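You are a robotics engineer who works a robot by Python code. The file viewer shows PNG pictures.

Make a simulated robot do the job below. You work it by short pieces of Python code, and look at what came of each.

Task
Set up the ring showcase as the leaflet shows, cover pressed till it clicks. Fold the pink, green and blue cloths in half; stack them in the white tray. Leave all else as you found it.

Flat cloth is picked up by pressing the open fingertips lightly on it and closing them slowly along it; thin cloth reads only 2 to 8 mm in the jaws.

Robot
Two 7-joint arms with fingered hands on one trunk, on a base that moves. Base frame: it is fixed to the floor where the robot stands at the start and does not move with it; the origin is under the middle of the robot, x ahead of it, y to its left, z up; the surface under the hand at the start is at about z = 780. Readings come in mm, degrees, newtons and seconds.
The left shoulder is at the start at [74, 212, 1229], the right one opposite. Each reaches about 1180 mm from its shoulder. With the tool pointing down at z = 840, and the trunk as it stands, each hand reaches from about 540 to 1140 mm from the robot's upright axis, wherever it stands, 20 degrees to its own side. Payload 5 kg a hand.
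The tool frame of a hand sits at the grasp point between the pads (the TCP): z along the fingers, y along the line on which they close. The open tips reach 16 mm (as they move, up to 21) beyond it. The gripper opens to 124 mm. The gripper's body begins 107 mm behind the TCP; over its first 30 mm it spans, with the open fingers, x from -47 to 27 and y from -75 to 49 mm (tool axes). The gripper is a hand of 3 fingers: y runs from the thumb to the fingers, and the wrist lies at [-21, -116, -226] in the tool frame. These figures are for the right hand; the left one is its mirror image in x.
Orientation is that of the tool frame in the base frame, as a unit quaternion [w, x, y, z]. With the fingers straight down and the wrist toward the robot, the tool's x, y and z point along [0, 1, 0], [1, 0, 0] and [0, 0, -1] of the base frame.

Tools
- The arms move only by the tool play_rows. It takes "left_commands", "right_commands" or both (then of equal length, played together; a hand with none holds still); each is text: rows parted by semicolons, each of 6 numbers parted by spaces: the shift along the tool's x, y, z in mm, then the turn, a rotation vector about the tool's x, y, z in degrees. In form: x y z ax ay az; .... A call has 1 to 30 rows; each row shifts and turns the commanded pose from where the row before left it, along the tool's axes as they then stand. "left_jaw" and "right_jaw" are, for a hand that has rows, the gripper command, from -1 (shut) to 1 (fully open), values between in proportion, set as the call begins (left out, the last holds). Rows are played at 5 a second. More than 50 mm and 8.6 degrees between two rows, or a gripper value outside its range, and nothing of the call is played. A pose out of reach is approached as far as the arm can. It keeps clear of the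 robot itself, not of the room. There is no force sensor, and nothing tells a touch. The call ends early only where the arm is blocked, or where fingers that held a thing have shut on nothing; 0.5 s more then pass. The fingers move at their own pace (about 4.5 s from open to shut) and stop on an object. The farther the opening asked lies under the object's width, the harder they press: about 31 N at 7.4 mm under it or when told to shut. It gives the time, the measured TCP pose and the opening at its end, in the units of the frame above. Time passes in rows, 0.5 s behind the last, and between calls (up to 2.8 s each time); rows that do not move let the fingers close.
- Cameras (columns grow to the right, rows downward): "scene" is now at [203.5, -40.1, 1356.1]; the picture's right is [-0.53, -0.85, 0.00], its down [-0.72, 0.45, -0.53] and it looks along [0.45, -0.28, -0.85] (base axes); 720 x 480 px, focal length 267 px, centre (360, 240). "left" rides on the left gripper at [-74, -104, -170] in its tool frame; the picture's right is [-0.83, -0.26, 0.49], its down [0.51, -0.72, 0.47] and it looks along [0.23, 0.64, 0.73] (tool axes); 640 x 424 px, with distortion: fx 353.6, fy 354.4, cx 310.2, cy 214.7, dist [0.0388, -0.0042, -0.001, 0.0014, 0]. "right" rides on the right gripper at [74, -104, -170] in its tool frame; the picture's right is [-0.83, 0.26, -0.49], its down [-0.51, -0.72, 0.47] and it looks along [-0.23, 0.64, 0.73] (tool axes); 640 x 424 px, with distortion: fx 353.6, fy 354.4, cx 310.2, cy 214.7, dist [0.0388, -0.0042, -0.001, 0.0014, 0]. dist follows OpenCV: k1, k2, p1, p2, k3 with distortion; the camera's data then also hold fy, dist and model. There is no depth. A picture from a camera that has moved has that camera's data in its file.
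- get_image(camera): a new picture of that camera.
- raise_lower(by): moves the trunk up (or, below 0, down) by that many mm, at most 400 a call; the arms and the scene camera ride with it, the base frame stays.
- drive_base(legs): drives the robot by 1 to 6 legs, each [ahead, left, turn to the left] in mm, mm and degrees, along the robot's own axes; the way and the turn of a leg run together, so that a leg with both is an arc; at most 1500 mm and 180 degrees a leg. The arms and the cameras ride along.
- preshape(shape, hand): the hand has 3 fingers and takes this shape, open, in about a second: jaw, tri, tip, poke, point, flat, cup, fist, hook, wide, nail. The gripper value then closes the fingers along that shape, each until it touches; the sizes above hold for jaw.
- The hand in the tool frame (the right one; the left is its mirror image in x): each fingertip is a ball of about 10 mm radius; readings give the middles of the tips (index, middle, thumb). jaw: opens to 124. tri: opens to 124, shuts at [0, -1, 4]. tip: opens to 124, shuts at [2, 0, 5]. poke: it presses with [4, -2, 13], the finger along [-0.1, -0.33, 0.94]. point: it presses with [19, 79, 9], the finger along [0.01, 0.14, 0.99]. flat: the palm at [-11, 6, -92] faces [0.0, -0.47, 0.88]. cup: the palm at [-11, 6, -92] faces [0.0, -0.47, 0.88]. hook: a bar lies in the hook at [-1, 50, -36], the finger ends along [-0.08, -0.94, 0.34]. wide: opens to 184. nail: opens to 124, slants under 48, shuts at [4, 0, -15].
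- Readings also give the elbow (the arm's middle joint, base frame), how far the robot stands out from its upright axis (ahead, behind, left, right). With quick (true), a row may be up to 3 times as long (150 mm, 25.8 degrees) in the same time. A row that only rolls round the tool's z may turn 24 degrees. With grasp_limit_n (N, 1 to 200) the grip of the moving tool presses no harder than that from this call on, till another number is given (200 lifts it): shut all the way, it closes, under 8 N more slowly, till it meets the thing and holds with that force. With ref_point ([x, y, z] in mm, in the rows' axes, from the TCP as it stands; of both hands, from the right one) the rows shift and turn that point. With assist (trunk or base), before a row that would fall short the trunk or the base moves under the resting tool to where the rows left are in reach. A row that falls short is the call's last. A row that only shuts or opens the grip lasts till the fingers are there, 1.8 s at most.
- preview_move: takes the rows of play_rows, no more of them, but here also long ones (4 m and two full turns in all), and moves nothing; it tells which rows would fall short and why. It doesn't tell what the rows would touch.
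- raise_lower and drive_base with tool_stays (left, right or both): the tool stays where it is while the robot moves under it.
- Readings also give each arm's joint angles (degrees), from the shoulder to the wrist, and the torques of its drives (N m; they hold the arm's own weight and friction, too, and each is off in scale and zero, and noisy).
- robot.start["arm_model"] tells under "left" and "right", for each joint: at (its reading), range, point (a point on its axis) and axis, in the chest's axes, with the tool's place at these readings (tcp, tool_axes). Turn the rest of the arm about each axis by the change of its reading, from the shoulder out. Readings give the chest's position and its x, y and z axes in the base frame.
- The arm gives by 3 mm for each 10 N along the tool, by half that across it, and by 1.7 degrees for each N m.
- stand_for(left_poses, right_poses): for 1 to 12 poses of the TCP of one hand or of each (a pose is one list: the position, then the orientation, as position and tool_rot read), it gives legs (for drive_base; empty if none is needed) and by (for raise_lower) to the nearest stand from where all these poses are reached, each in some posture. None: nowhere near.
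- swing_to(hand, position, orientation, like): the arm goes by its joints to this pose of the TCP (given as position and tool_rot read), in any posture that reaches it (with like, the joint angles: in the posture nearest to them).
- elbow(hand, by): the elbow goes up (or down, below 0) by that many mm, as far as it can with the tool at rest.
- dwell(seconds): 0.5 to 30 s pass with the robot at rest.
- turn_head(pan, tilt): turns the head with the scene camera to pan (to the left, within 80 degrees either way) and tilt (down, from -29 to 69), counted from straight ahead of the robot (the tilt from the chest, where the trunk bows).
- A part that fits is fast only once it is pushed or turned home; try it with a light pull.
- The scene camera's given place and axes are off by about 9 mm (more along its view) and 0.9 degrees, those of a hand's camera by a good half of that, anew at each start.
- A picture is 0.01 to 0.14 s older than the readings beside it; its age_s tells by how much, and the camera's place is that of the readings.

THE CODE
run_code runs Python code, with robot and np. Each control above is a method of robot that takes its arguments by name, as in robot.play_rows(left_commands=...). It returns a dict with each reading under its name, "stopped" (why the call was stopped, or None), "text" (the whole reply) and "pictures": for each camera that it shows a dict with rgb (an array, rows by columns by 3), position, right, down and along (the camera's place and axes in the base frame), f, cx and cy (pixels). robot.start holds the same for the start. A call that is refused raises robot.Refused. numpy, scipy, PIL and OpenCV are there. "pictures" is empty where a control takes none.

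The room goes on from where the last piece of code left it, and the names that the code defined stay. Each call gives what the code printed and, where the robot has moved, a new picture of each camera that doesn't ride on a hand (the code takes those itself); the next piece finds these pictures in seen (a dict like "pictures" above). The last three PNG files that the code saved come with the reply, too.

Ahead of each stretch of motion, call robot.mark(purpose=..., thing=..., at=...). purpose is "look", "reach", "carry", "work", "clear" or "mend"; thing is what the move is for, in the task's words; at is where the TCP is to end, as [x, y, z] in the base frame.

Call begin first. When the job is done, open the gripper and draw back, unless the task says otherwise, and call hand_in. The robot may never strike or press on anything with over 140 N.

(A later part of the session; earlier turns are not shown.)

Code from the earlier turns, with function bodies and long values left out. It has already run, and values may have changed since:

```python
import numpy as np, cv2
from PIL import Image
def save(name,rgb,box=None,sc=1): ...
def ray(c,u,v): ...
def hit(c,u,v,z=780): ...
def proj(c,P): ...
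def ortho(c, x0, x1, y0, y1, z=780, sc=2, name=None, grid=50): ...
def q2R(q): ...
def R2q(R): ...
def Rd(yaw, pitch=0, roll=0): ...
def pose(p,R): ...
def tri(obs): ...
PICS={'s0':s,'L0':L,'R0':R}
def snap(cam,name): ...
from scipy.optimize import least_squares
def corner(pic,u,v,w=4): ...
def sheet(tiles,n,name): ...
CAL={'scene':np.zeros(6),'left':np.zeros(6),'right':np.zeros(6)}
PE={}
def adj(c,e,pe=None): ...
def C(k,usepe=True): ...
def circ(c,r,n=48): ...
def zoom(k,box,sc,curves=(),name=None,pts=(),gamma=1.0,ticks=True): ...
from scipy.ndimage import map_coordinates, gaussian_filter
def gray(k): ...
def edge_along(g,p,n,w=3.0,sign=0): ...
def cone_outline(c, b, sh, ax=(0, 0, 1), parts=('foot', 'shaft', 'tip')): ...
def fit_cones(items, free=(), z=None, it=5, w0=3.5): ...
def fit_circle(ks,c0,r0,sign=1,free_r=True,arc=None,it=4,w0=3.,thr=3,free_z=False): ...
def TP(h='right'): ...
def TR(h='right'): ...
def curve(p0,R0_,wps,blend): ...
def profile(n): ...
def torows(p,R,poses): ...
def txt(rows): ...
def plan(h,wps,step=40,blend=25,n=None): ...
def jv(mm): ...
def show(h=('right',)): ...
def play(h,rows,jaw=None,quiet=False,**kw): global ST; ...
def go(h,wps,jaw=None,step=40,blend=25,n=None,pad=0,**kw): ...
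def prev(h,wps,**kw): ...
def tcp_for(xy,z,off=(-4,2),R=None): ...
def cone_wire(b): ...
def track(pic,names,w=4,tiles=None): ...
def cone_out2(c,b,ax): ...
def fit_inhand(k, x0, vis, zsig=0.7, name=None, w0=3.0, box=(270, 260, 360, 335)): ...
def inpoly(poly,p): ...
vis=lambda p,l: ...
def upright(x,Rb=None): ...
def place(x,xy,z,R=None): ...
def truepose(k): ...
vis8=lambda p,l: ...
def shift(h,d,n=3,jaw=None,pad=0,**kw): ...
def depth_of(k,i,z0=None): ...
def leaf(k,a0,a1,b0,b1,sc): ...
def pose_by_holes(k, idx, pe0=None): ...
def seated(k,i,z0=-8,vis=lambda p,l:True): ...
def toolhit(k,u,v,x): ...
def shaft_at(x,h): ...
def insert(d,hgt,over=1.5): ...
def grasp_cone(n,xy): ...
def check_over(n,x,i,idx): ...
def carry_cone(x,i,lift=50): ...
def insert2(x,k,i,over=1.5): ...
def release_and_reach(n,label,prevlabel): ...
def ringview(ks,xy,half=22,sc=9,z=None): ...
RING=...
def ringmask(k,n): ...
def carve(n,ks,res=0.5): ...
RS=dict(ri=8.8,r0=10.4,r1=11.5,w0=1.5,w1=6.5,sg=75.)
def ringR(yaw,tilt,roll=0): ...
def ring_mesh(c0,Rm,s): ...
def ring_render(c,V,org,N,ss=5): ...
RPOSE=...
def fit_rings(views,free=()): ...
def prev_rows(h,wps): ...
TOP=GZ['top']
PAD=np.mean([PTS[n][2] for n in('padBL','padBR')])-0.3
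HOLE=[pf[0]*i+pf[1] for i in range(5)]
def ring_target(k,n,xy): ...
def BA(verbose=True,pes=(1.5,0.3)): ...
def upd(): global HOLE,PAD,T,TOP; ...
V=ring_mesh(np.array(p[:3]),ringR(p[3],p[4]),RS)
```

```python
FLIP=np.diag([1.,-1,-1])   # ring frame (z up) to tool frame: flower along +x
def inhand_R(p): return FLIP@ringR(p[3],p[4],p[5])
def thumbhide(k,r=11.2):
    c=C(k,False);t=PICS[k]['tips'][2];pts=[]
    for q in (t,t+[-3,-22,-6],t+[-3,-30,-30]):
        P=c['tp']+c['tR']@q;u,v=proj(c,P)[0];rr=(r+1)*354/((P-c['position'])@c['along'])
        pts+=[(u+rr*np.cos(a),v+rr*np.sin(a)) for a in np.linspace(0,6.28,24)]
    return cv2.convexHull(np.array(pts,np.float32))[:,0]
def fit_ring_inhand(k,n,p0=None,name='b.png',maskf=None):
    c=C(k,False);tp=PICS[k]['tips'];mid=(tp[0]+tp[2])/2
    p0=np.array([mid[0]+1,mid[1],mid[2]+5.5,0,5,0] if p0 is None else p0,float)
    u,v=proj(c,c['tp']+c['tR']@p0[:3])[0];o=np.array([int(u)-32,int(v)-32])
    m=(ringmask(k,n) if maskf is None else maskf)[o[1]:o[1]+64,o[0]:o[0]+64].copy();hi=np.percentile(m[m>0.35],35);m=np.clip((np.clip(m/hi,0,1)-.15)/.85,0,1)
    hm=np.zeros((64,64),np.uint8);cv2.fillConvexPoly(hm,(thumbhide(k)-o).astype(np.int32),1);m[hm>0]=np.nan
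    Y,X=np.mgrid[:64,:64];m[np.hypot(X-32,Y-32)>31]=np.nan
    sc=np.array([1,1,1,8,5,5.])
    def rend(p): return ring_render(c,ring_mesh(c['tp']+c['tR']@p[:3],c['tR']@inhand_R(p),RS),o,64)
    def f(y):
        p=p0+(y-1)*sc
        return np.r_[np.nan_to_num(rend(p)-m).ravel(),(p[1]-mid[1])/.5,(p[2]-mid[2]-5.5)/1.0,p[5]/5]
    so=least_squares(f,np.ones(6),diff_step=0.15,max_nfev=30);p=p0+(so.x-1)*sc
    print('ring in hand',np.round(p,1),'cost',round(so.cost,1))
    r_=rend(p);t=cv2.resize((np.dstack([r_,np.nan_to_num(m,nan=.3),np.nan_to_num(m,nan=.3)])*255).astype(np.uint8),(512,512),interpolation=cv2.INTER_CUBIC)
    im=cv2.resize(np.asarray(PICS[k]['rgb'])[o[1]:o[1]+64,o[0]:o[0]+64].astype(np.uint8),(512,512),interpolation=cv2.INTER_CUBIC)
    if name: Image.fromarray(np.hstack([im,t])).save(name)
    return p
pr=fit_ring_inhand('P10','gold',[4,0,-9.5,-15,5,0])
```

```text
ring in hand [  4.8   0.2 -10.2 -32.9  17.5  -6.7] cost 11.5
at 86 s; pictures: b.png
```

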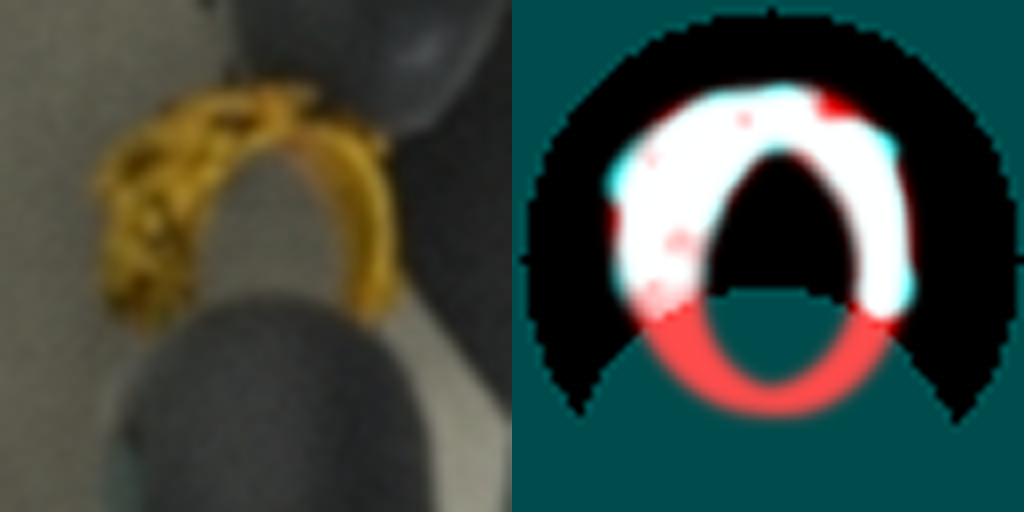

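```python
def fit_ring_inhand(k,n,p0,name='b.png',maskf=None,yaws=5.,rolls=8.,freey=False):
    c=C(k,False);tp=PICS[k]['tips'];mid=(tp[0]+tp[2])/2;p0=np.array(p0,float)
    u,v=proj(c,c['tp']+c['tR']@p0[:3])[0];o=np.array([int(u)-32,int(v)-32])
    m=(ringmask(k,n) if maskf is None else maskf)[o[1]:o[1]+64,o[0]:o[0]+64].copy();hi=np.percentile(m[m>0.35],35);m=np.clip((np.clip(m/hi,0,1)-.15)/.85,0,1)
    hm=np.zeros((64,64),np.uint8);cv2.fillConvexPoly(hm,(thumbhide(k)-o).astype(np.int32),1);m[hm>0]=np.nan
    Y,X=np.mgrid[:64,:64];m[np.hypot(X-32,Y-32)>31]=np.nan
    sc=np.array([1,1,1,8,5,5.])
    def rend(p): return ring_render(c,ring_mesh(c['tp']+c['tR']@p[:3],c['tR']@inhand_R(p),RS),o,64)
    def f(y):
        p=p0+(y-1)*sc
        return np.r_[np.nan_to_num(rend(p)-m).ravel(),0 if freey else (p[1]-mid[1])/.5,(p[2]-p0[2])/1.0,p[5]/rolls,(p[3]-p0[3])/yaws*3]
    so=least_squares(f,np.ones(6),diff_step=0.15,max_nfev=30);p=p0+(so.x-1)*sc
    nrm=inhand_R(p)[:,2]
    print('ring in hand',np.round(p,1),'axis lean (tool x,y)',np.round(np.degrees(np.arctan(nrm[:2]/-nrm[2])),1),'cost',round(so.cost,1))
    r_=rend(p);t=cv2.resize((np.dstack([r_,np.nan_to_num(m,nan=.3),np.nan_to_num(m,nan=.3)])*255).astype(np.uint8),(512,512),interpolation=cv2.INTER_CUBIC)
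    im=cv2.resize(np.asarray(PICS[k]['rgb'])[o[1]:o[1]+64,o[0]:o[0]+64].astype(np.uint8),(512,512),interpolation=cv2.INTER_CUBIC)
    if name: Image.fromarray(np.hstack([im,t])).save(name)
    return p
fit_ring_inhand('P8','gold',[4,0,-10.5,-12,18,0],freey=True,name='a.png')
fit_ring_inhand('P9','gold',[4,0,-10.5,-15,18,0],name='c.png')
pr=fit_ring_inhand('P10','gold',[4,0,-10,-18,10,0])
```

```text
ring in hand [  3.    0.1 -10.  -12.5  17.1   0.3] axis lean (tool x,y) [-16.8  -3.5] cost 14.9
ring in hand [  4.4   1.8 -11.4 -16.5  18.2  -4.2] axis lean (tool x,y) [-16.3  -9.5] cost 15.5
ring in hand [  4.9   0.2 -10.3 -19.3  14.1 -10. ] axis lean (tool x,y) [-10.1 -14.3] cost 14.4
at 86 s; pictures: a.png, c.png, b.png
```

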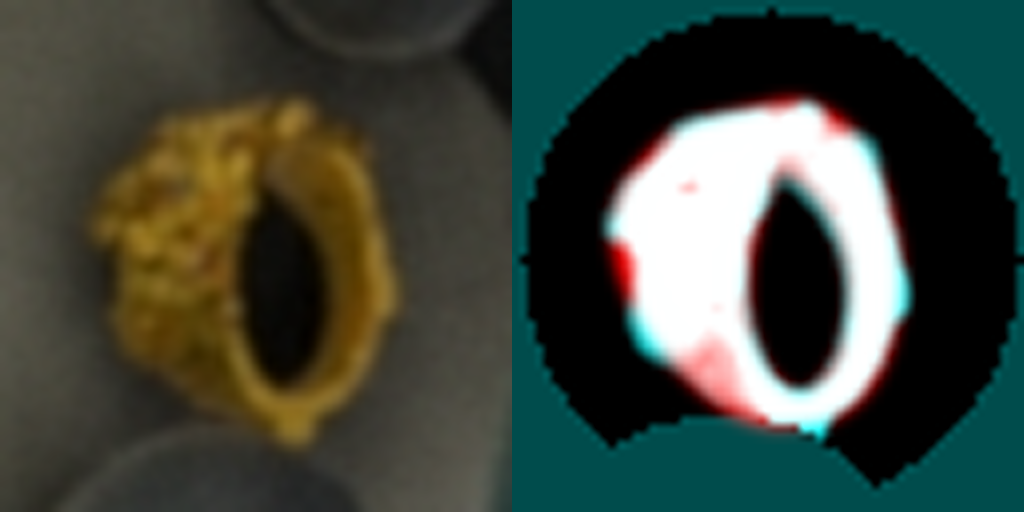

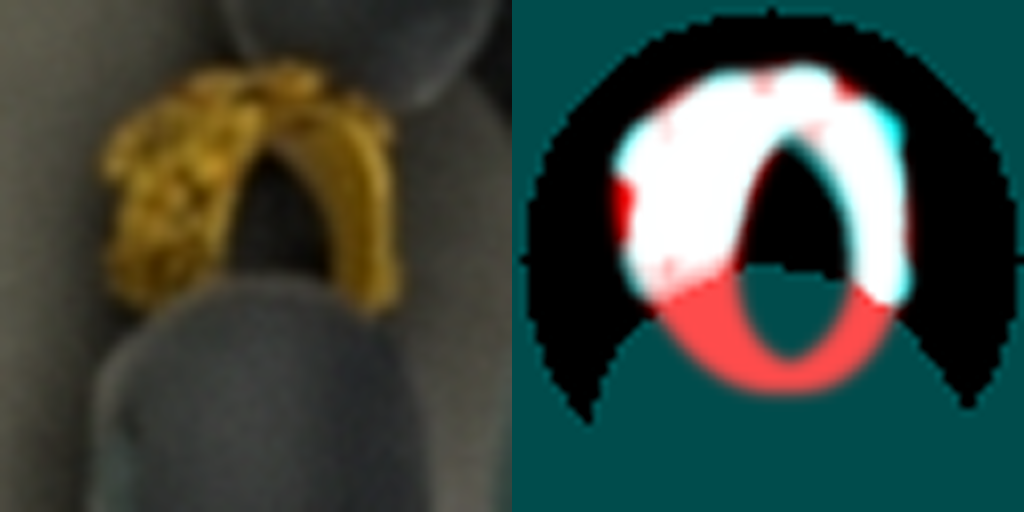

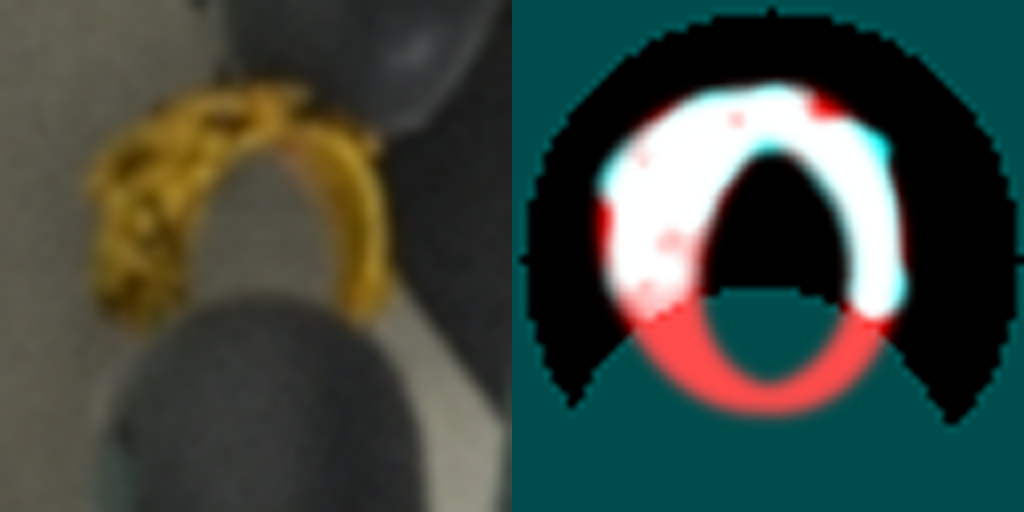

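```python
TIPZ=TOP+43.1
def ring_x(p):
    n=inhand_R(p)[:,2];return np.array([p[0],p[1],p[2],n[0]/-n[2],n[1]/-n[2]])
xr=ring_x(pr);Rp=upright(xr,Rd(126))
f_=Rp@inhand_R(pr)[:,0];print('flower',np.degrees(np.arctan2(f_[1],f_[0]))%360)
hov=place(xr,HOLE[0],TIPZ+16,Rp)
mid=(np.array([470,-130,875.]),Rd(35))
wps=[(TP()+[0,0,35],Rd(-42)),mid,(hov[0]+[0,0,14],Rp),hov]
rows=plan('right',wps,step=44,blend=20);print(len(rows),np.abs(np.array(rows)).max(0))
pv=robot.preview_move(right_commands=txt(rows))['text'];print(pv)
```

```text
flower 195.4399310330733
25 [11.2 12.  20.3  0.3  1.6  7.7]
every row is in reach
right fingertips at the last pose, as now bent (base frame): [[473.0, -260.0, 864.0], [483.0, -262.0, 924.0], [494.0, -287.0, 874.0]]
at 86 s; pictures: scene
```

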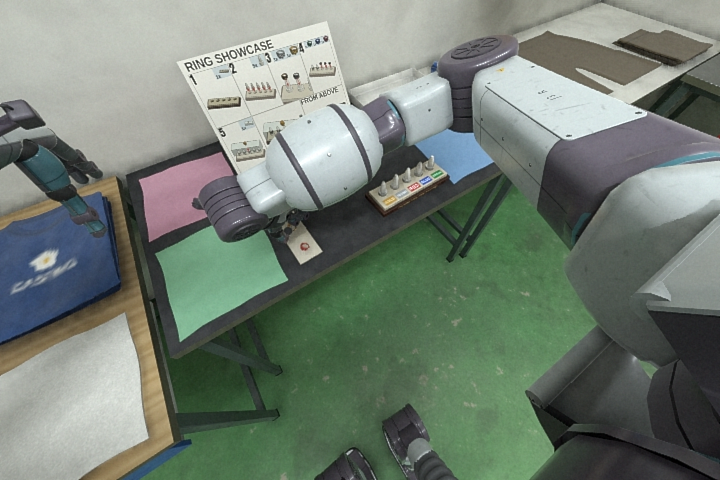

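```python
wps=[(TP()+[0,0,22],Rd(-42)),(np.array([478,-140,845.]),Rd(45)),(hov[0]+[0,25,10],upright(xr,Rd(118))),hov]
robot.mark(purpose='carry',thing='gold ring to the GOLD cone',at=place(xr,HOLE[0],TIPZ-11,Rp)[0].tolist())
go('right',wps,step=44,blend=25)
snap('right','P11');save('r.png',PICS['P11']['rgb'],None,2)
pr2=fit_ring_inhand('P11','gold',pr)
zoom('P11',(230,200,400,400),6,[cone_wire([*h,TOP-6.9]) for h in HOLE],'a.png',gamma=.7)
```

```text
right t 91.3 p [ 491.  -272.6  855.5] yaw 124.5 z-axis [0.277, -0.1, -0.956] gap 15.1 [[4.0, 19.3, -13.7], [-12.0, -4.9, -68.8], [3.3, -16.8, -16.2]] q [125.7, 70.7, -115.6, 110.4, 109.0, -59.1, -87.2] tau [28.66, -4.19, 19.74, 1.01, 0.49, 0.11, 0.38] stopped None
ring in hand [  6.9   1.2  -8.4 -19.7  15.2 -13.4] axis lean (tool x,y) [ -9.8 -17.9] cost 21.5
at 91 s; pictures: scene, r.png, b.png, a.png
```

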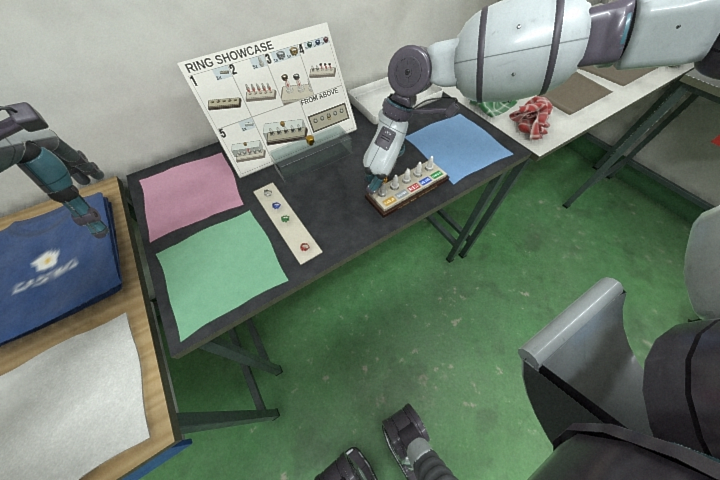

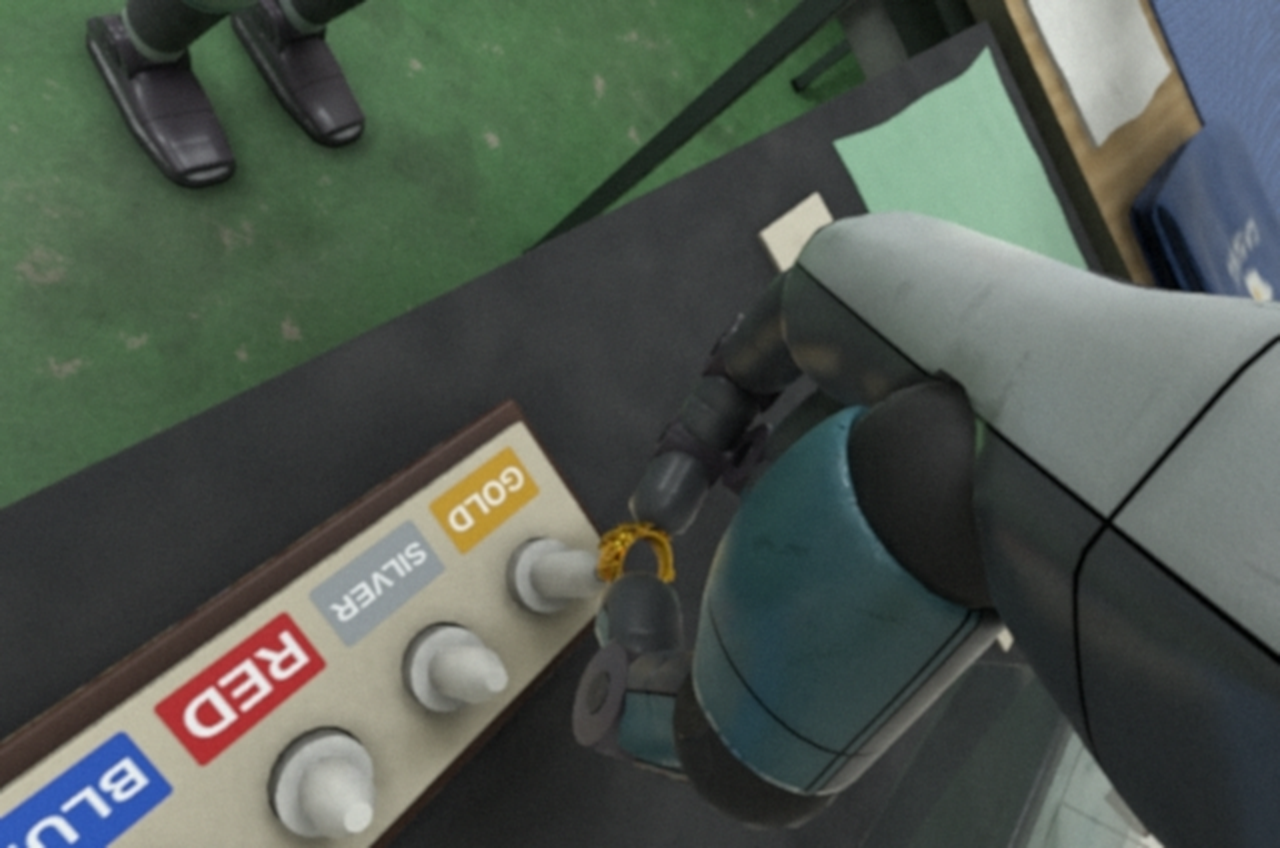

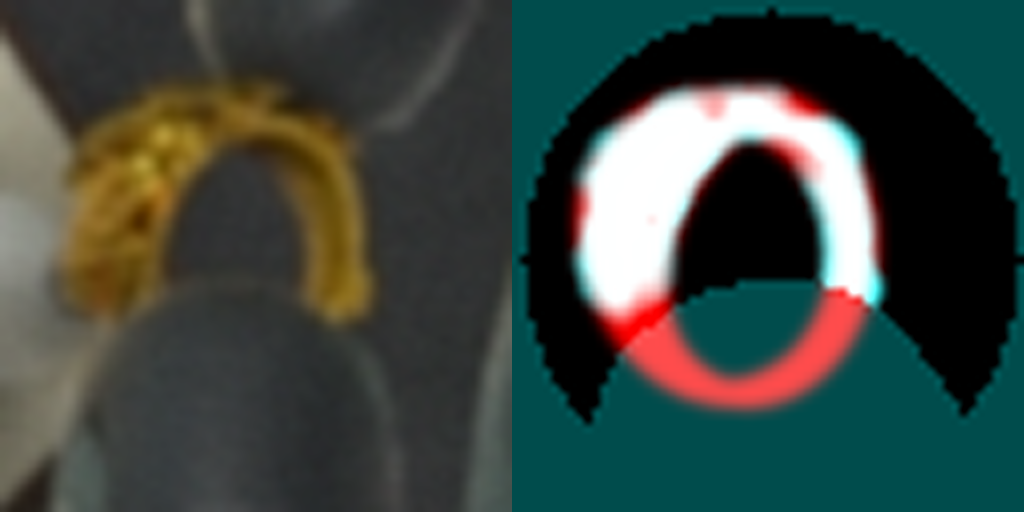

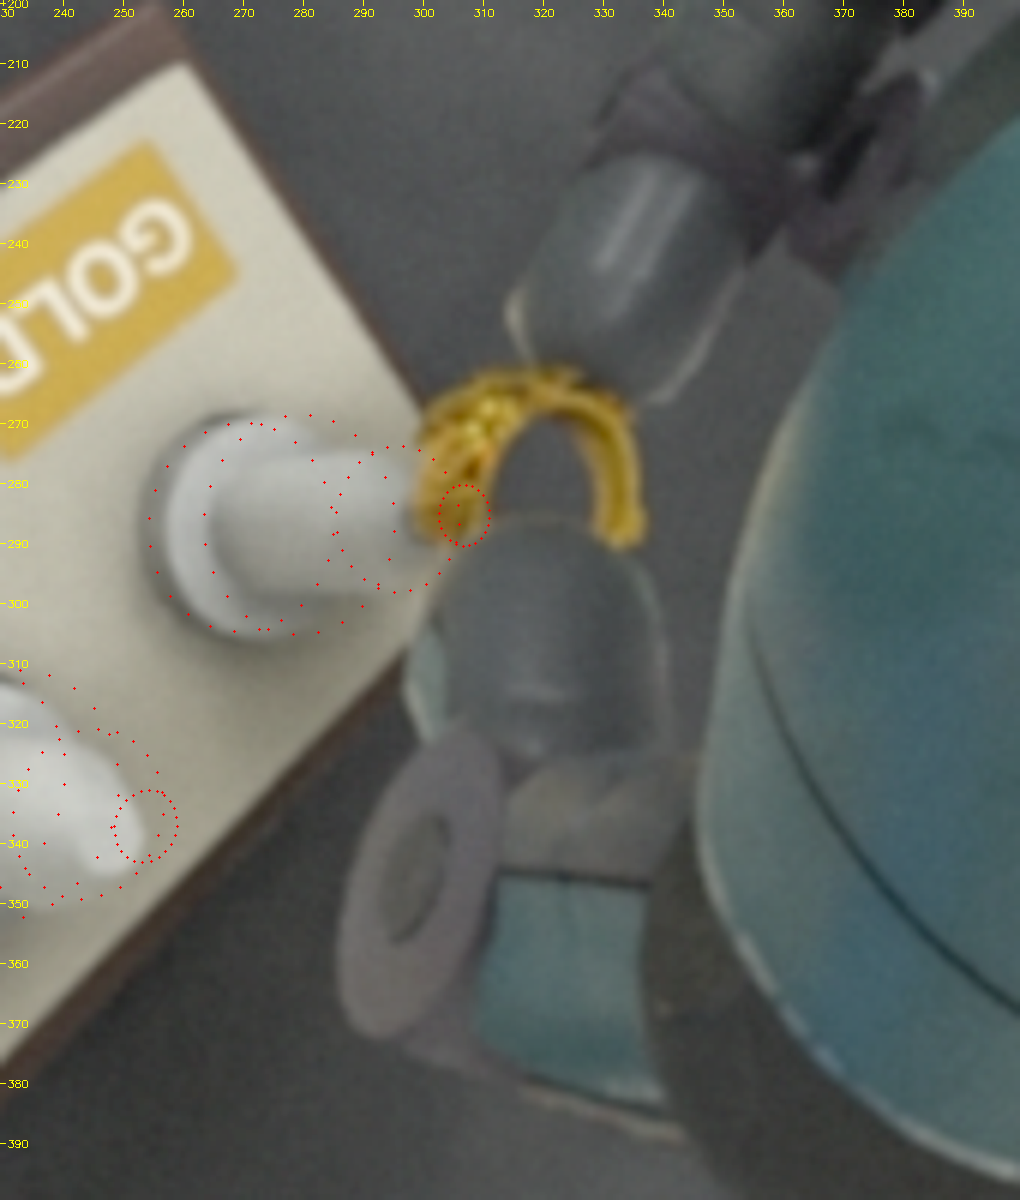

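```python
print(pose_by_holes('R17',[0,1,2,3]),pose_by_holes('R8',[1,2,3]),pose_by_holes('R21',[0,1,2]))
eu=(HOLE[4]-HOLE[0]);eu/=np.linalg.norm(eu);ev=np.array([-eu[1],eu[0]])   # eu: along the row to the right, ev: to the back
def B2W(a,b,z=None): return np.r_[HOLE[2]+a*eu+b*ev,TOP if z is None else z]
def base_ortho(k,sc=5,z=None,a0=-130,a1=130,b0=-60,b1=40):
    A,B=np.meshgrid(np.arange(a0,a1,1/sc),np.arange(b1,b0,-1/sc));P=np.c_[HOLE[2]+A.reshape(-1,1)*eu+B.reshape(-1,1)*ev,np.full(A.size,TOP if z is None else z)]
    uv=proj(C(k),P).reshape(A.shape+(2,)).astype(np.float32);im=cv2.remap(np.asarray(PICS[k]['rgb']).astype(np.uint8),uv[...,0],uv[...,1],cv2.INTER_CUBIC)
    for a in range(-120,130,20): cv2.putText(im,str(a),(int((a-a0)*sc)-8,22),0,.4,(255,0,0),1);cv2.line(im,(int((a-a0)*sc),0),(int((a-a0)*sc),8),(255,0,0),1)
    for b in range(-50,40,10): cv2.putText(im,str(b),(10,int((b1-b)*sc)+4),0,.4,(255,0,0),1);cv2.line(im,(0,int((b1-b)*sc)),(8,int((b1-b)*sc)),(255,0,0),1)
    return im
Image.fromarray(np.vstack([base_ortho('R17'),base_ortho('R1'),base_ortho('P11')])).save('a.png')
```

```text
([-0.76, -0.15, 0.27, 0.04, -0.01, -0.17], np.float64(0.06)) ([-0.77, -0.32, -0.7, -0.01, -0.08, -0.13], np.float64(0.09)) ([-0.53, 0.26, -0.78, -0.03, 0.02, -0.04], np.float64(0.06))
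at 91 s; pictures: a.png
```

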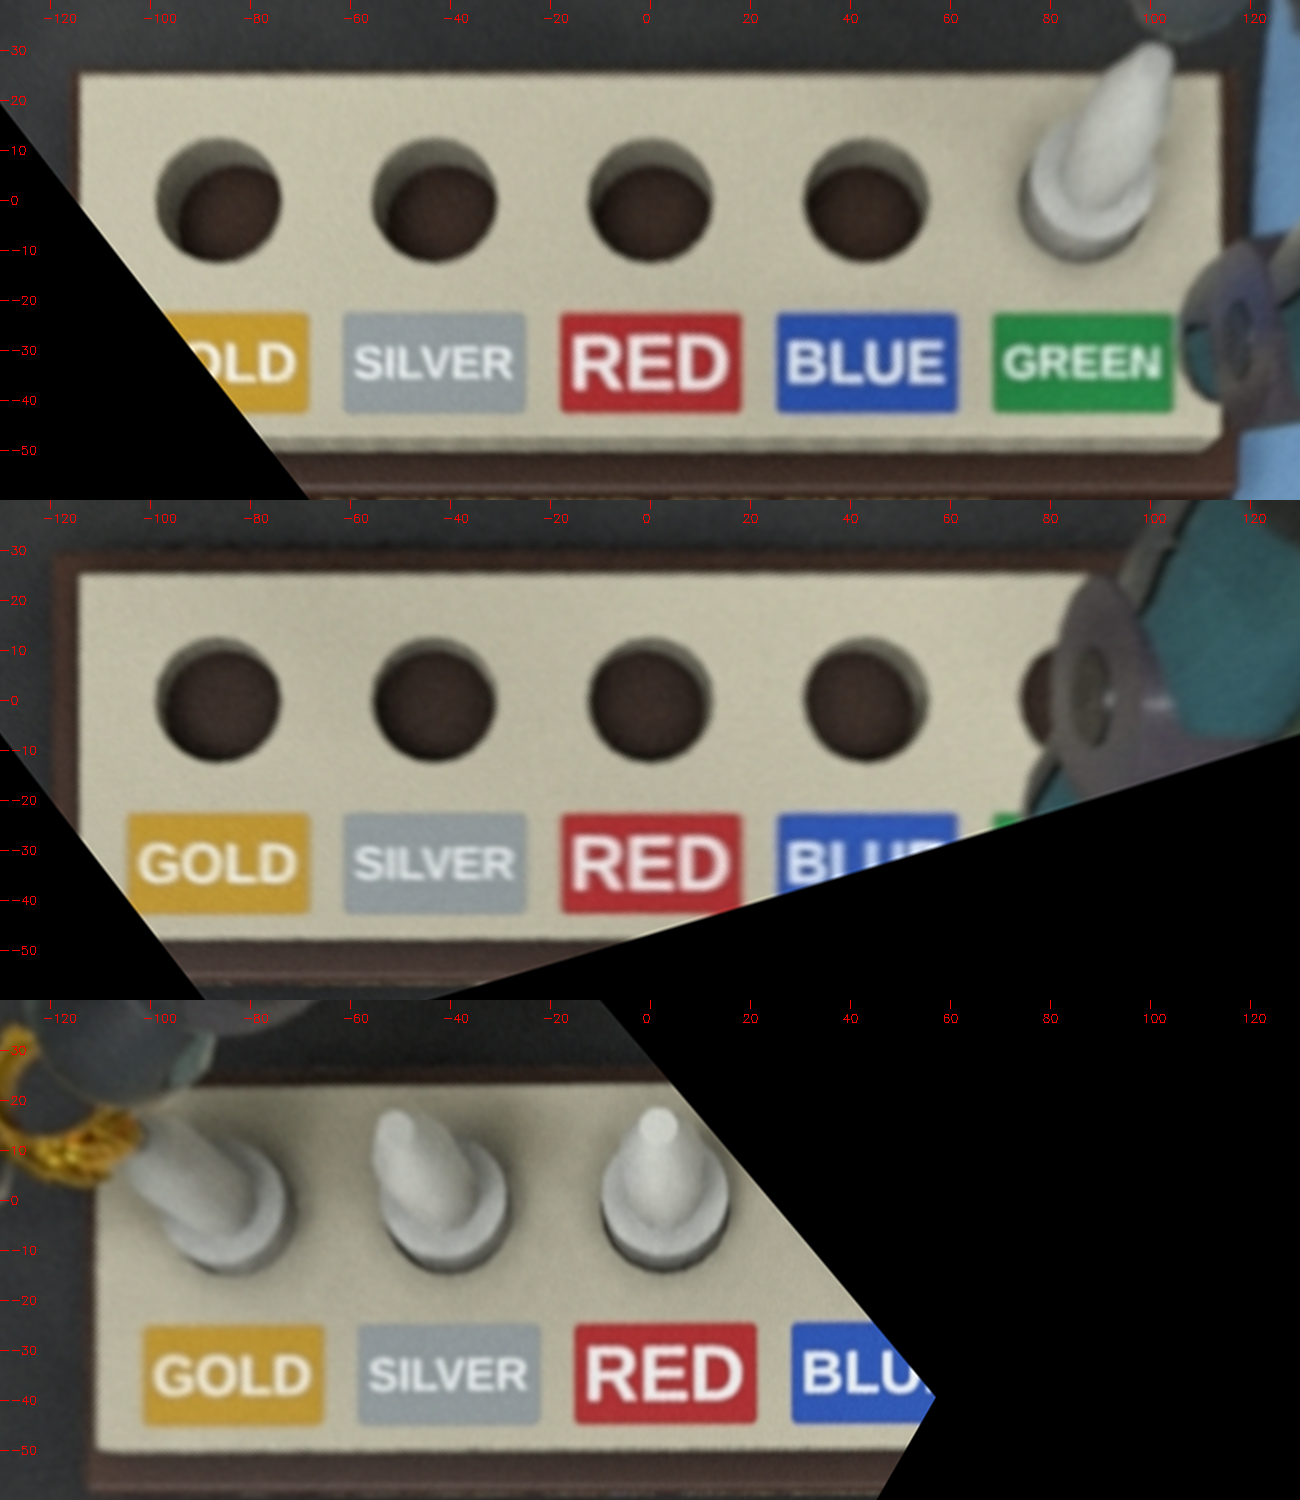

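```python
def base_edges():
    E=[]
    for i in range(5):
        a=43.2*(i-2)
        for t in np.linspace(-15,15,7): E+=[(a+t,-22.5,0,1),(a+t,-42.5,0,-1)]
        for t in np.linspace(-39,-26,4): E+=[(a-18.2,t,-1,0),(a+18.2,t,1,0)]
    return np.array(E)
BE=base_edges()
def cedge(k,p,n,w):
    im=PICS[k].setdefault('f3',np.asarray(PICS[k]['rgb']).astype(float));t=np.arange(-w-1,w+1.01,0.25);tt=np.array([-n[1],n[0]])
    v=np.stack([np.mean([map_coordinates(im[...,ch],[p[1]+t*n[1]+o*tt[1],p[0]+t*n[0]+o*tt[0]],order=1,mode='nearest') for o in(-1,0,1)],0) for ch in range(3)],1)
    d=np.linalg.norm(gaussian_filter(np.gradient(v,axis=0),(2.0,0)),axis=1)*4
    return t,d
def handmask(k):
    m=np.zeros((424,640),np.uint8);cv2.fillPoly(m,[np.array([(395,105),(640,140),(640,424),(345,424),(280,385),(278,330),(294,300),(296,260),(312,235)],np.int32)],1);return m
def pose_by_labels(k,pe0=None):
    p0=np.zeros(6) if pe0 is None else pe0.copy();P=np.array([B2W(a,b,TOP+.1) for a,b,_,_ in BE]);Nn=np.array([np.r_[na*eu+nb*ev,0] for _,_,na,nb in BE]);hm=handmask(k)
    cam=lambda e:adj(PICS[k],CAL['right'],e)
    im=gaussian_filter(np.asarray(PICS[k]['rgb']).astype(float),(1,1,0))
    def vis(uv): return np.array([4<u<635 and 4<v<419 and not hm[int(v),int(u)] for u,v in uv])
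    best=None
    for dx in np.arange(-7,7.1,.7):
        for dy in np.arange(-7,7.1,.7):
            e=p0+[dx,dy,0,0,0,0];a=proj(cam(e),P+1.0*Nn);b=proj(cam(e),P-1.0*Nn);ok=vis(a)&vis(b)
            if ok.sum()<10: continue
            A=im[a[ok,1].round().astype(int),a[ok,0].round().astype(int)];B=im[b[ok,1].round().astype(int),b[ok,0].round().astype(int)]
            s_=np.mean(np.clip(A[:,:2].sum(1)-B[:,:2].sum(1),-50,80)+np.clip(np.abs((A[:,0]-A[:,2])-(B[:,0]-B[:,2])),0,60))
            if best is None or s_>best[0]: best=(s_,e)
    e=best[1]
    for j in range(3):
        uv=proj(cam(e),P);tg_=proj(cam(e),P+np.cross(Nn,[0,0,1]))-uv;n=np.stack([tg_[:,1],-tg_[:,0]],1);n/=np.linalg.norm(n,axis=1)[:,None];ok=vis(uv);E=uv.copy()
        for i in np.where(ok)[0]:
            t,d=cedge(k,uv[i],n[i],1.8);q=4+np.argmax(d[4:-4])
            if q<=4 or q>=len(d)-5 or d[q]<5: ok[i]=False;continue
            den=d[q-1]-2*d[q]+d[q+1];E[i]=uv[i]+n[i]*(t[q]+.25*.5*(d[q-1]-d[q+1])/den)
        so=least_squares(lambda x:np.r_[((proj(cam(x),P)-E)*n).sum(1)[ok]/.3,(x-p0)/np.array([3,3,3,.35,.35,.35])],e,loss='soft_l1');e=so.x
    PE[k]=e;return np.round(e,2).tolist(),int(ok.sum()),round(float(np.std(so.fun)*.3),2)
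print(pose_by_labels('P11'))
pr2=fit_ring_inhand('P11','gold',[5.5,1,-9.5,-19,14,-10])
def ring_off(k,p,i):
    tp,tR=truepose(k);n=tR@inhand_R(p)[:,2];f_=tR@inhand_R(p)[:,0]
    d=tp+tR@p[:3]-[*HOLE[i],TIPZ];print('ring from tip',d,'lean',np.degrees(n[:2]),'flower',round(np.degrees(np.arctan2(f_[1],f_[0]))%360));return d
ring_off('P11',pr2,0);ring_off('P11',pr,0)
zoom('P11',(130,200,400,424),4.5,[cone_wire([*h,TOP-6.9]) for h in HOLE],'a.png',gamma=.7)
```

```text
([2.38, 3.12, -0.52, 0.39, 0.53, -0.2], 78, 0.19)
ring in hand [  6.8   1.3  -8.2 -19.4  15.2 -13.8] axis lean (tool x,y) [ -9.7 -18.3] cost 20.4
ring from tip [ 0.8  3.3 13.6] lean [ 2.6 -3.8] flower 195
ring from tip [ 2.3  3.8 16.2] lean [ 0.7 -0.3] flower 195
at 91 s; pictures: b.png, a.png
```

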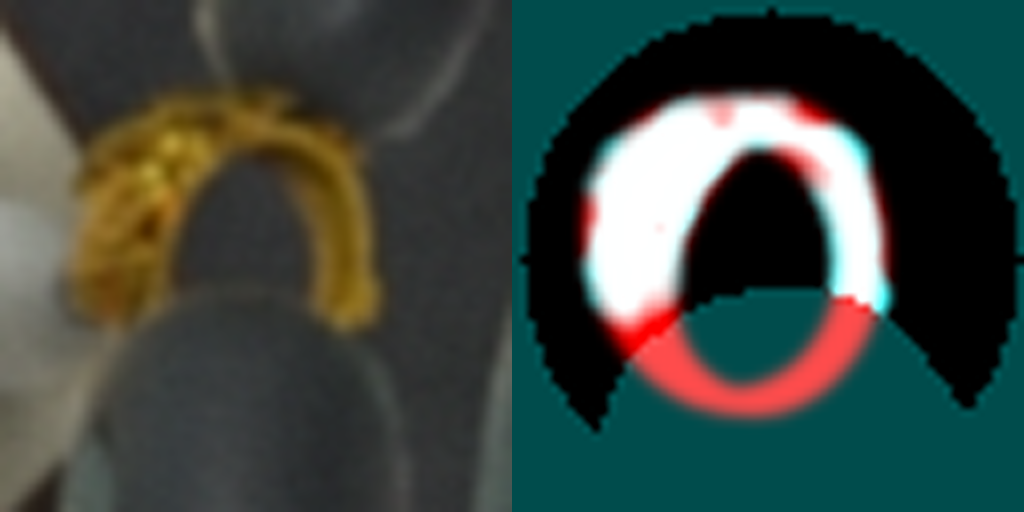

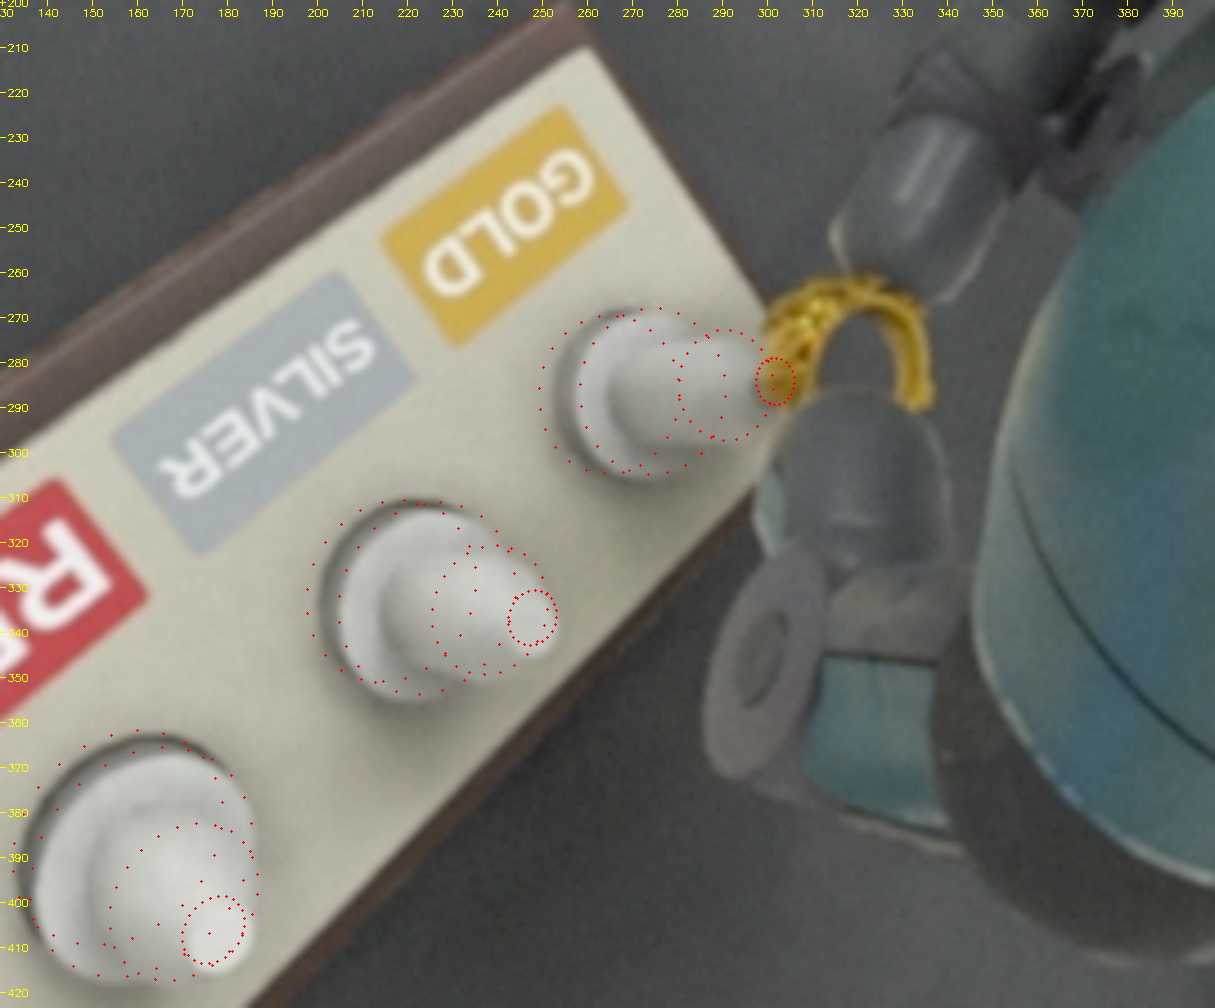

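```python
p=TP()
go('right',[(p+[-1.3,-3.8,-4],TR()),(p+[-1.3,-3.8,-25.5],TR())],n=6,blend=3)
snap('right','P12');print(pose_by_labels('P12',PE['P11']))
pr3=fit_ring_inhand('P12','gold',pr2);ring_off('P12',pr3,0)
zoom('P12',(250,220,380,370),7,[cone_wire([*h,TOP-6.9])[::2] for h in HOLE],'a.png',gamma=.7)
```

```text
right t 92.8 p [ 489.2 -277.   829. ] yaw 124.3 z-axis [0.276, -0.103, -0.956] gap 15.1 [[4.0, 19.3, -13.7], [-12.0, -4.9, -68.8], [3.3, -16.8, -16.2]] q [125.5, 70.2, -118.3, 109.7, 108.8, -56.5, -88.4] tau [28.47, -4.58, 19.43, 1.16, 0.42, 0.23, 0.3] stopped None
([2.28, 2.3, -0.45, 0.32, 0.81, -0.26], 76, 0.19)
ring in hand [  6.9   1.5  -8.7 -19.   16.2 -17.9] axis lean (tool x,y) [ -9.4 -22.4] cost 46.2
ring from tip [ -1.4  -1.7 -12.4] lean [ 4.9 -7.1] flower 195
at 93 s; pictures: scene, b.png, a.png
```

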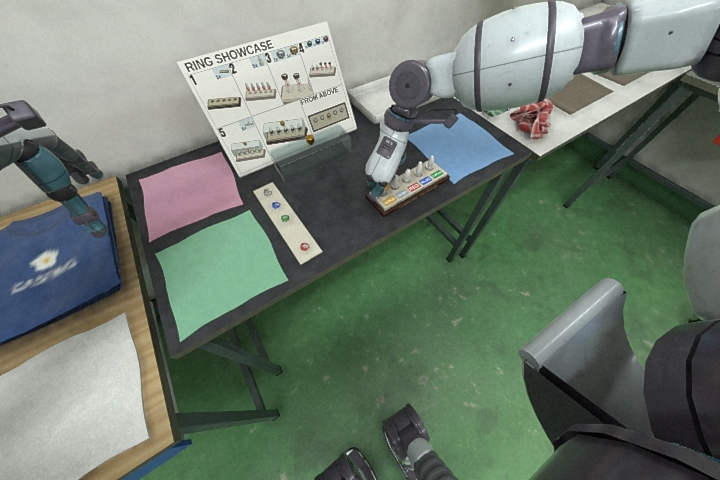

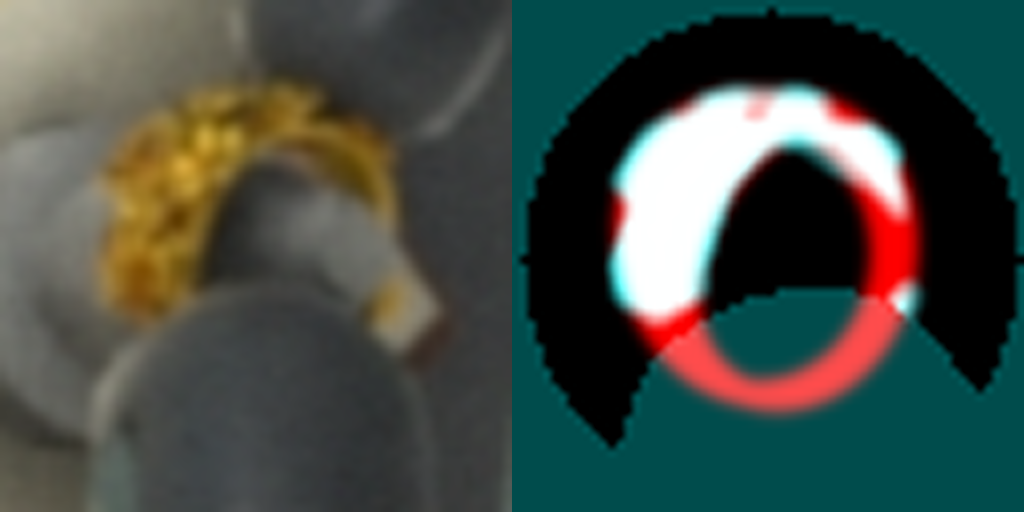

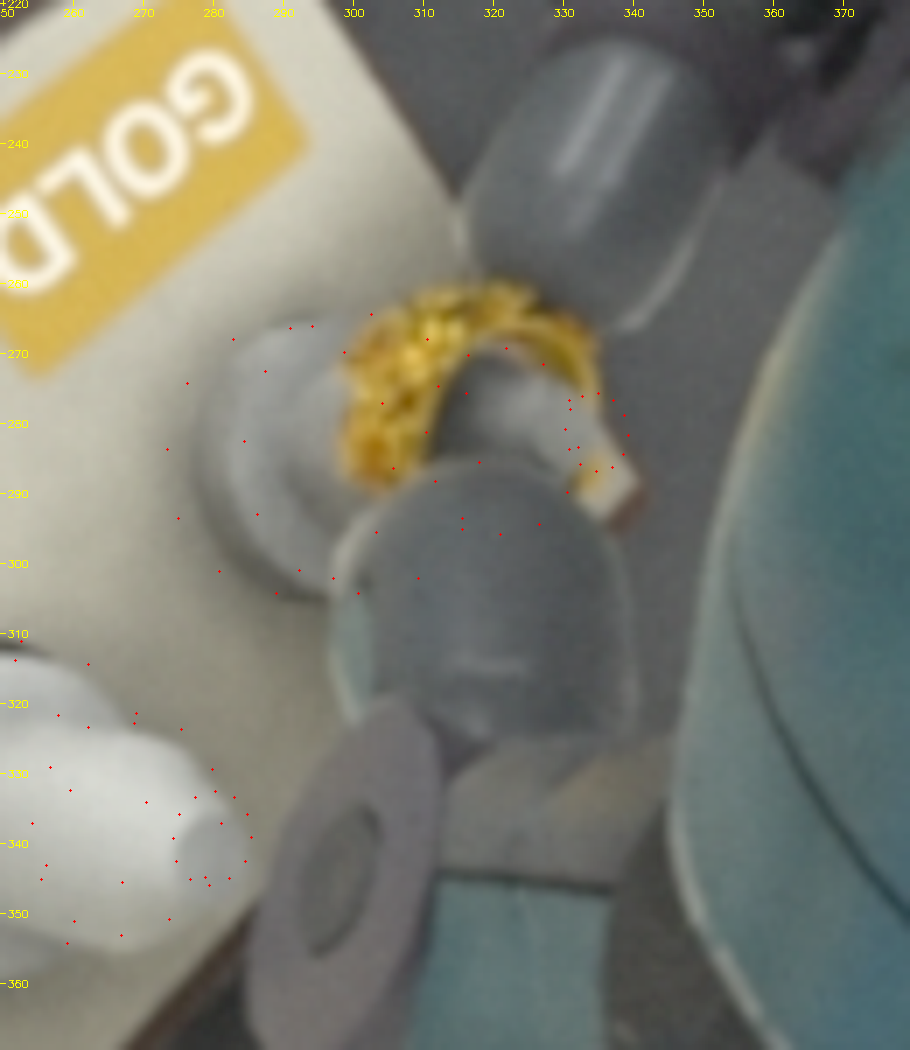

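```python
robot.mark(purpose='clear',thing='gold ring',at=(TP()+[0,0,32]).tolist())
play('right',[np.zeros(6)],jaw=31)
go('right',[(TP()+[0,0,32],TR())],step=16)
snap('right','P13');print(pose_by_labels('P13',PE['P11']))
zoom('P13',(170,220,350,400),6,[],'a.png',gamma=.8)
tiles=[]
RPOSE['silver']=[627.5,19.0,PAD+5,85,18]
def ring_over(n,ks,p=None):
    p=RPOSE[n] if p is None else p;V=ring_mesh(np.array(p[:3]),ringR(p[3],p[4]),RS);out=[]
    for k in ks:
        u,v=proj(C(k),p[:3])[0];d=np.linalg.norm(C(k)['position']-p[:3]);h=int(22*354/d)
        t=zoom(k,(int(u)-h,int(v)-h,int(u)+h,int(v)+h),150/h,[V[::2,[1,4]].reshape(-1,3)],ticks=False);t=cv2.resize(t,(300,300));cv2.putText(t,k,(3,14),0,.5,(255,0,0),1);out.append(t)
    return out
PE['P6']=PE['P1'].copy()
sheet(ring_over('silver',['HA','GA','HC','HE','P1','P5','P6','L1']),4,'b.png')
```

```text
right t 94.1 p [ 489.3 -277.   829.2] yaw 124.4 z-axis [0.277, -0.1, -0.956] gap 30.5 [[4.4, 26.1, -13.4], [-11.7, -5.9, -57.6], [2.5, -27.0, -15.9]] q [125.6, 70.2, -118.3, 109.7, 108.7, -56.5, -88.4] tau [28.2, -4.14, 19.67, 1.11, 0.5, 0.09, 0.32] stopped None
right t 95.0 p [ 489.2 -276.7  861.8] yaw 124.4 z-axis [0.278, -0.102, -0.955] gap 30.8 [[4.4, 26.1, -13.4], [-12.1, -3.8, -56.0], [2.5, -27.0, -15.9]] q [127.3, 71.4, -116.2, 110.9, 109.3, -59.8, -87.1] tau [27.85, -5.43, 19.84, 0.82, 0.6, 0.14, 0.34] stopped None
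([2.07, 2.63, -0.03, 0.33, 0.69, -0.22], 79, 0.17)
at 95 s; pictures: scene, a.png, b.png
```

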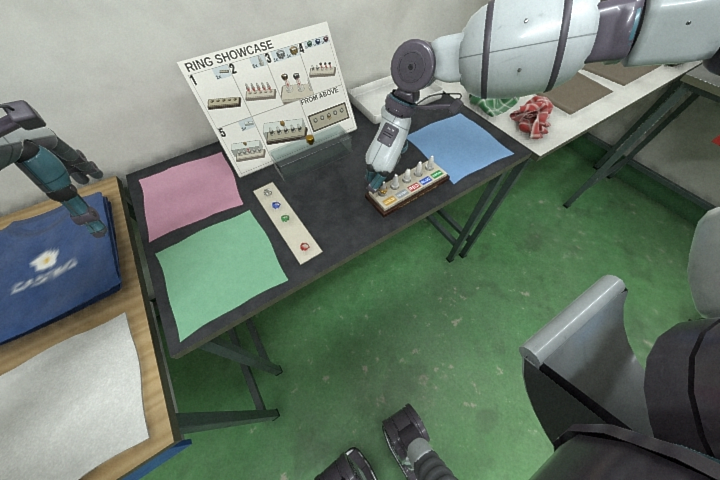

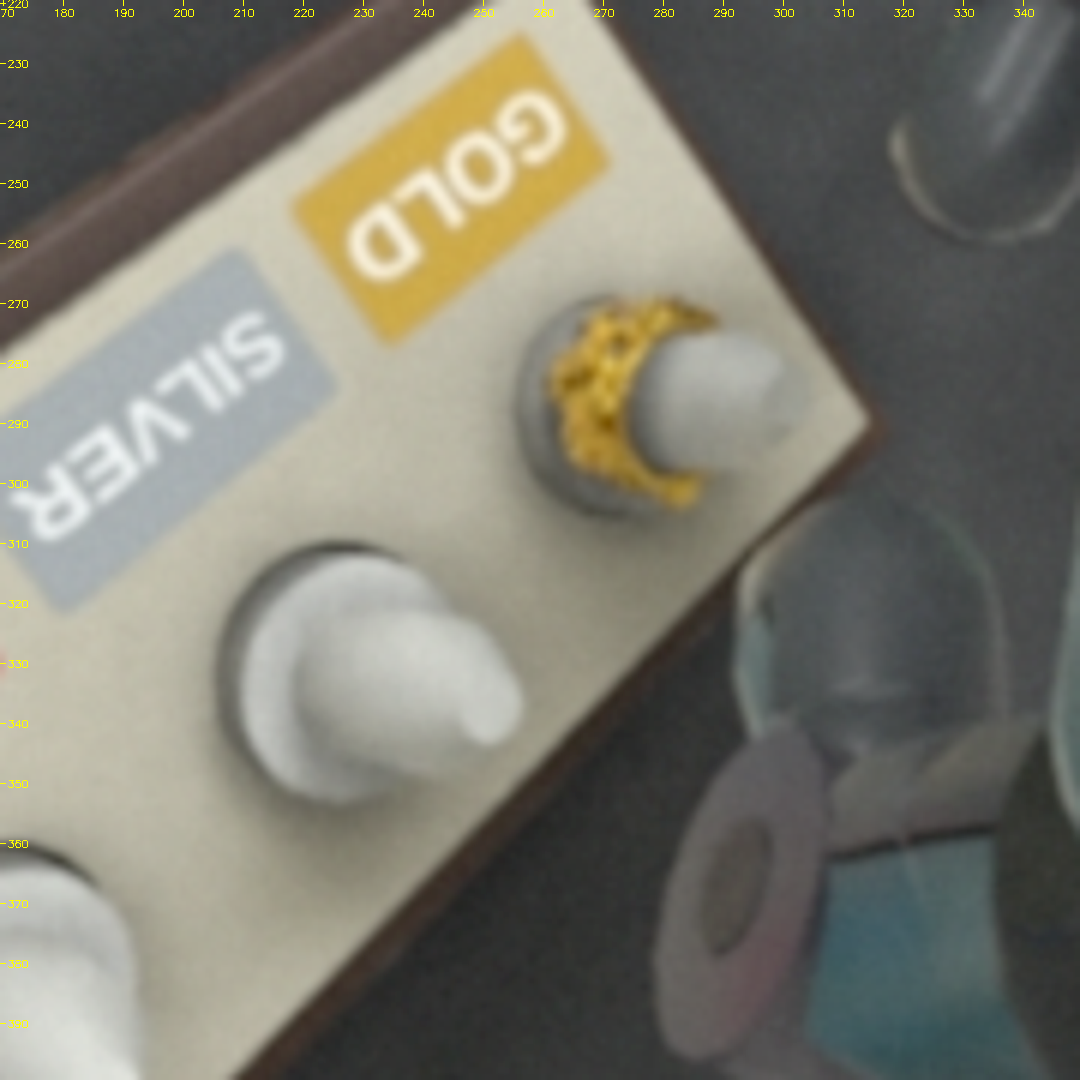

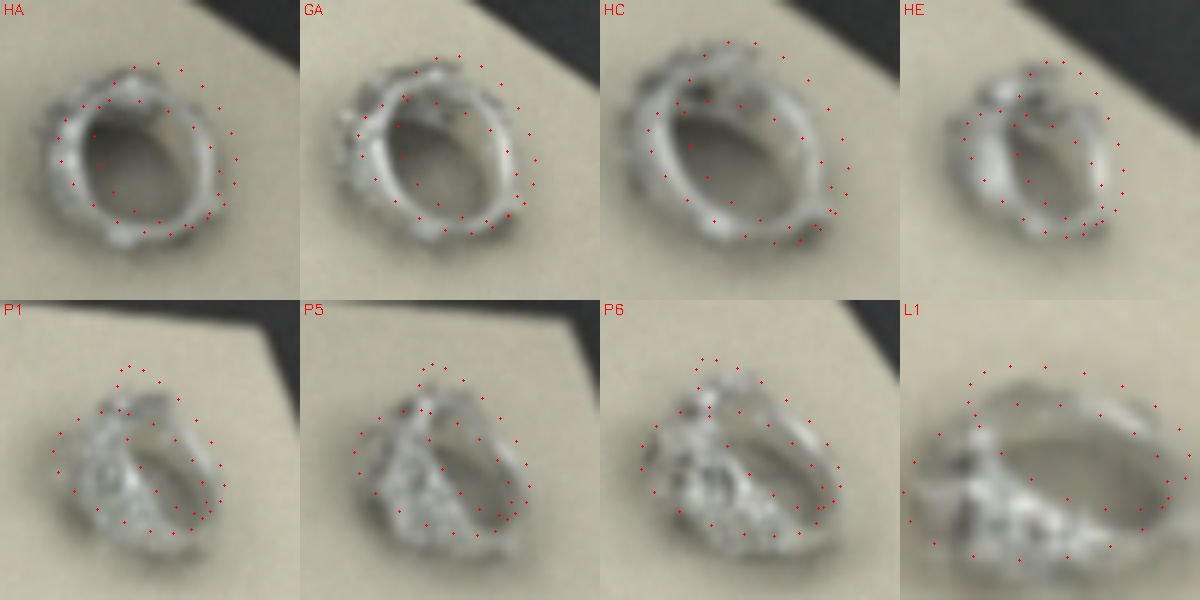

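```python
_rm=ringmask
def ringmask(k,n):
    if n!='silver': return _rm(k,n)
    im=gaussian_filter(np.asarray(PICS[k]['rgb']).astype(float),(.6,.6,0));q=im[...,2]/(im[...,0]+1)
    u,v=proj(C(k),[*RING['silver'],PAD])[0].astype(int);ref=np.median(q[max(v-25,0):v+25,max(u-25,0):u+25])
    return np.clip((q-ref)/0.085,0,1)*(im[...,1]>70)
RING['silver']=np.array([625.,19.5]);RPOSE['silver']=[625,19.5,PAD+5,85,18]
for n in('blue','green','red'): RPOSE[n][2]=PAD+5.5
tg=fit_rings({'silver':['HA','GA','HC','HE','P1','P5','R18']})
tg2=fit_rings({'blue':['HE','HC','HA','GA','R18','P1','P2'],'green':['HE','GE','HC','HA','GA','P1'],'red':['HE','GE','P1']})
sheet(ring_over('silver',['HA','GA','HC','HE','P1','P5','P6','L1'])+ring_over('blue',['HA','P1'])+ring_over('green',['HA','P1'])+ring_over('red',['HE','P1']),4,'b.png')
```

```text
silver [623.8  19.1   6.6  89.7  18. ]
{'ri': 9.08, 'r0': 10.65, 'r1': 11.61, 'w0': 2.06, 'w1': 7.52, 'sg': 74.35} 235.82275712485801
blue [570.3   6.8   6.  136.7  19.8]
green [516.8  -6.1   6.4 158.5  18.9]
red [410.5 -31.6   6.6 113.6  19.9]
{'ri': 9.08, 'r0': 10.65, 'r1': 11.61, 'w0': 2.06, 'w1': 7.52, 'sg': 74.35} 283.7433080646226
at 95 s; pictures: b.png
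```

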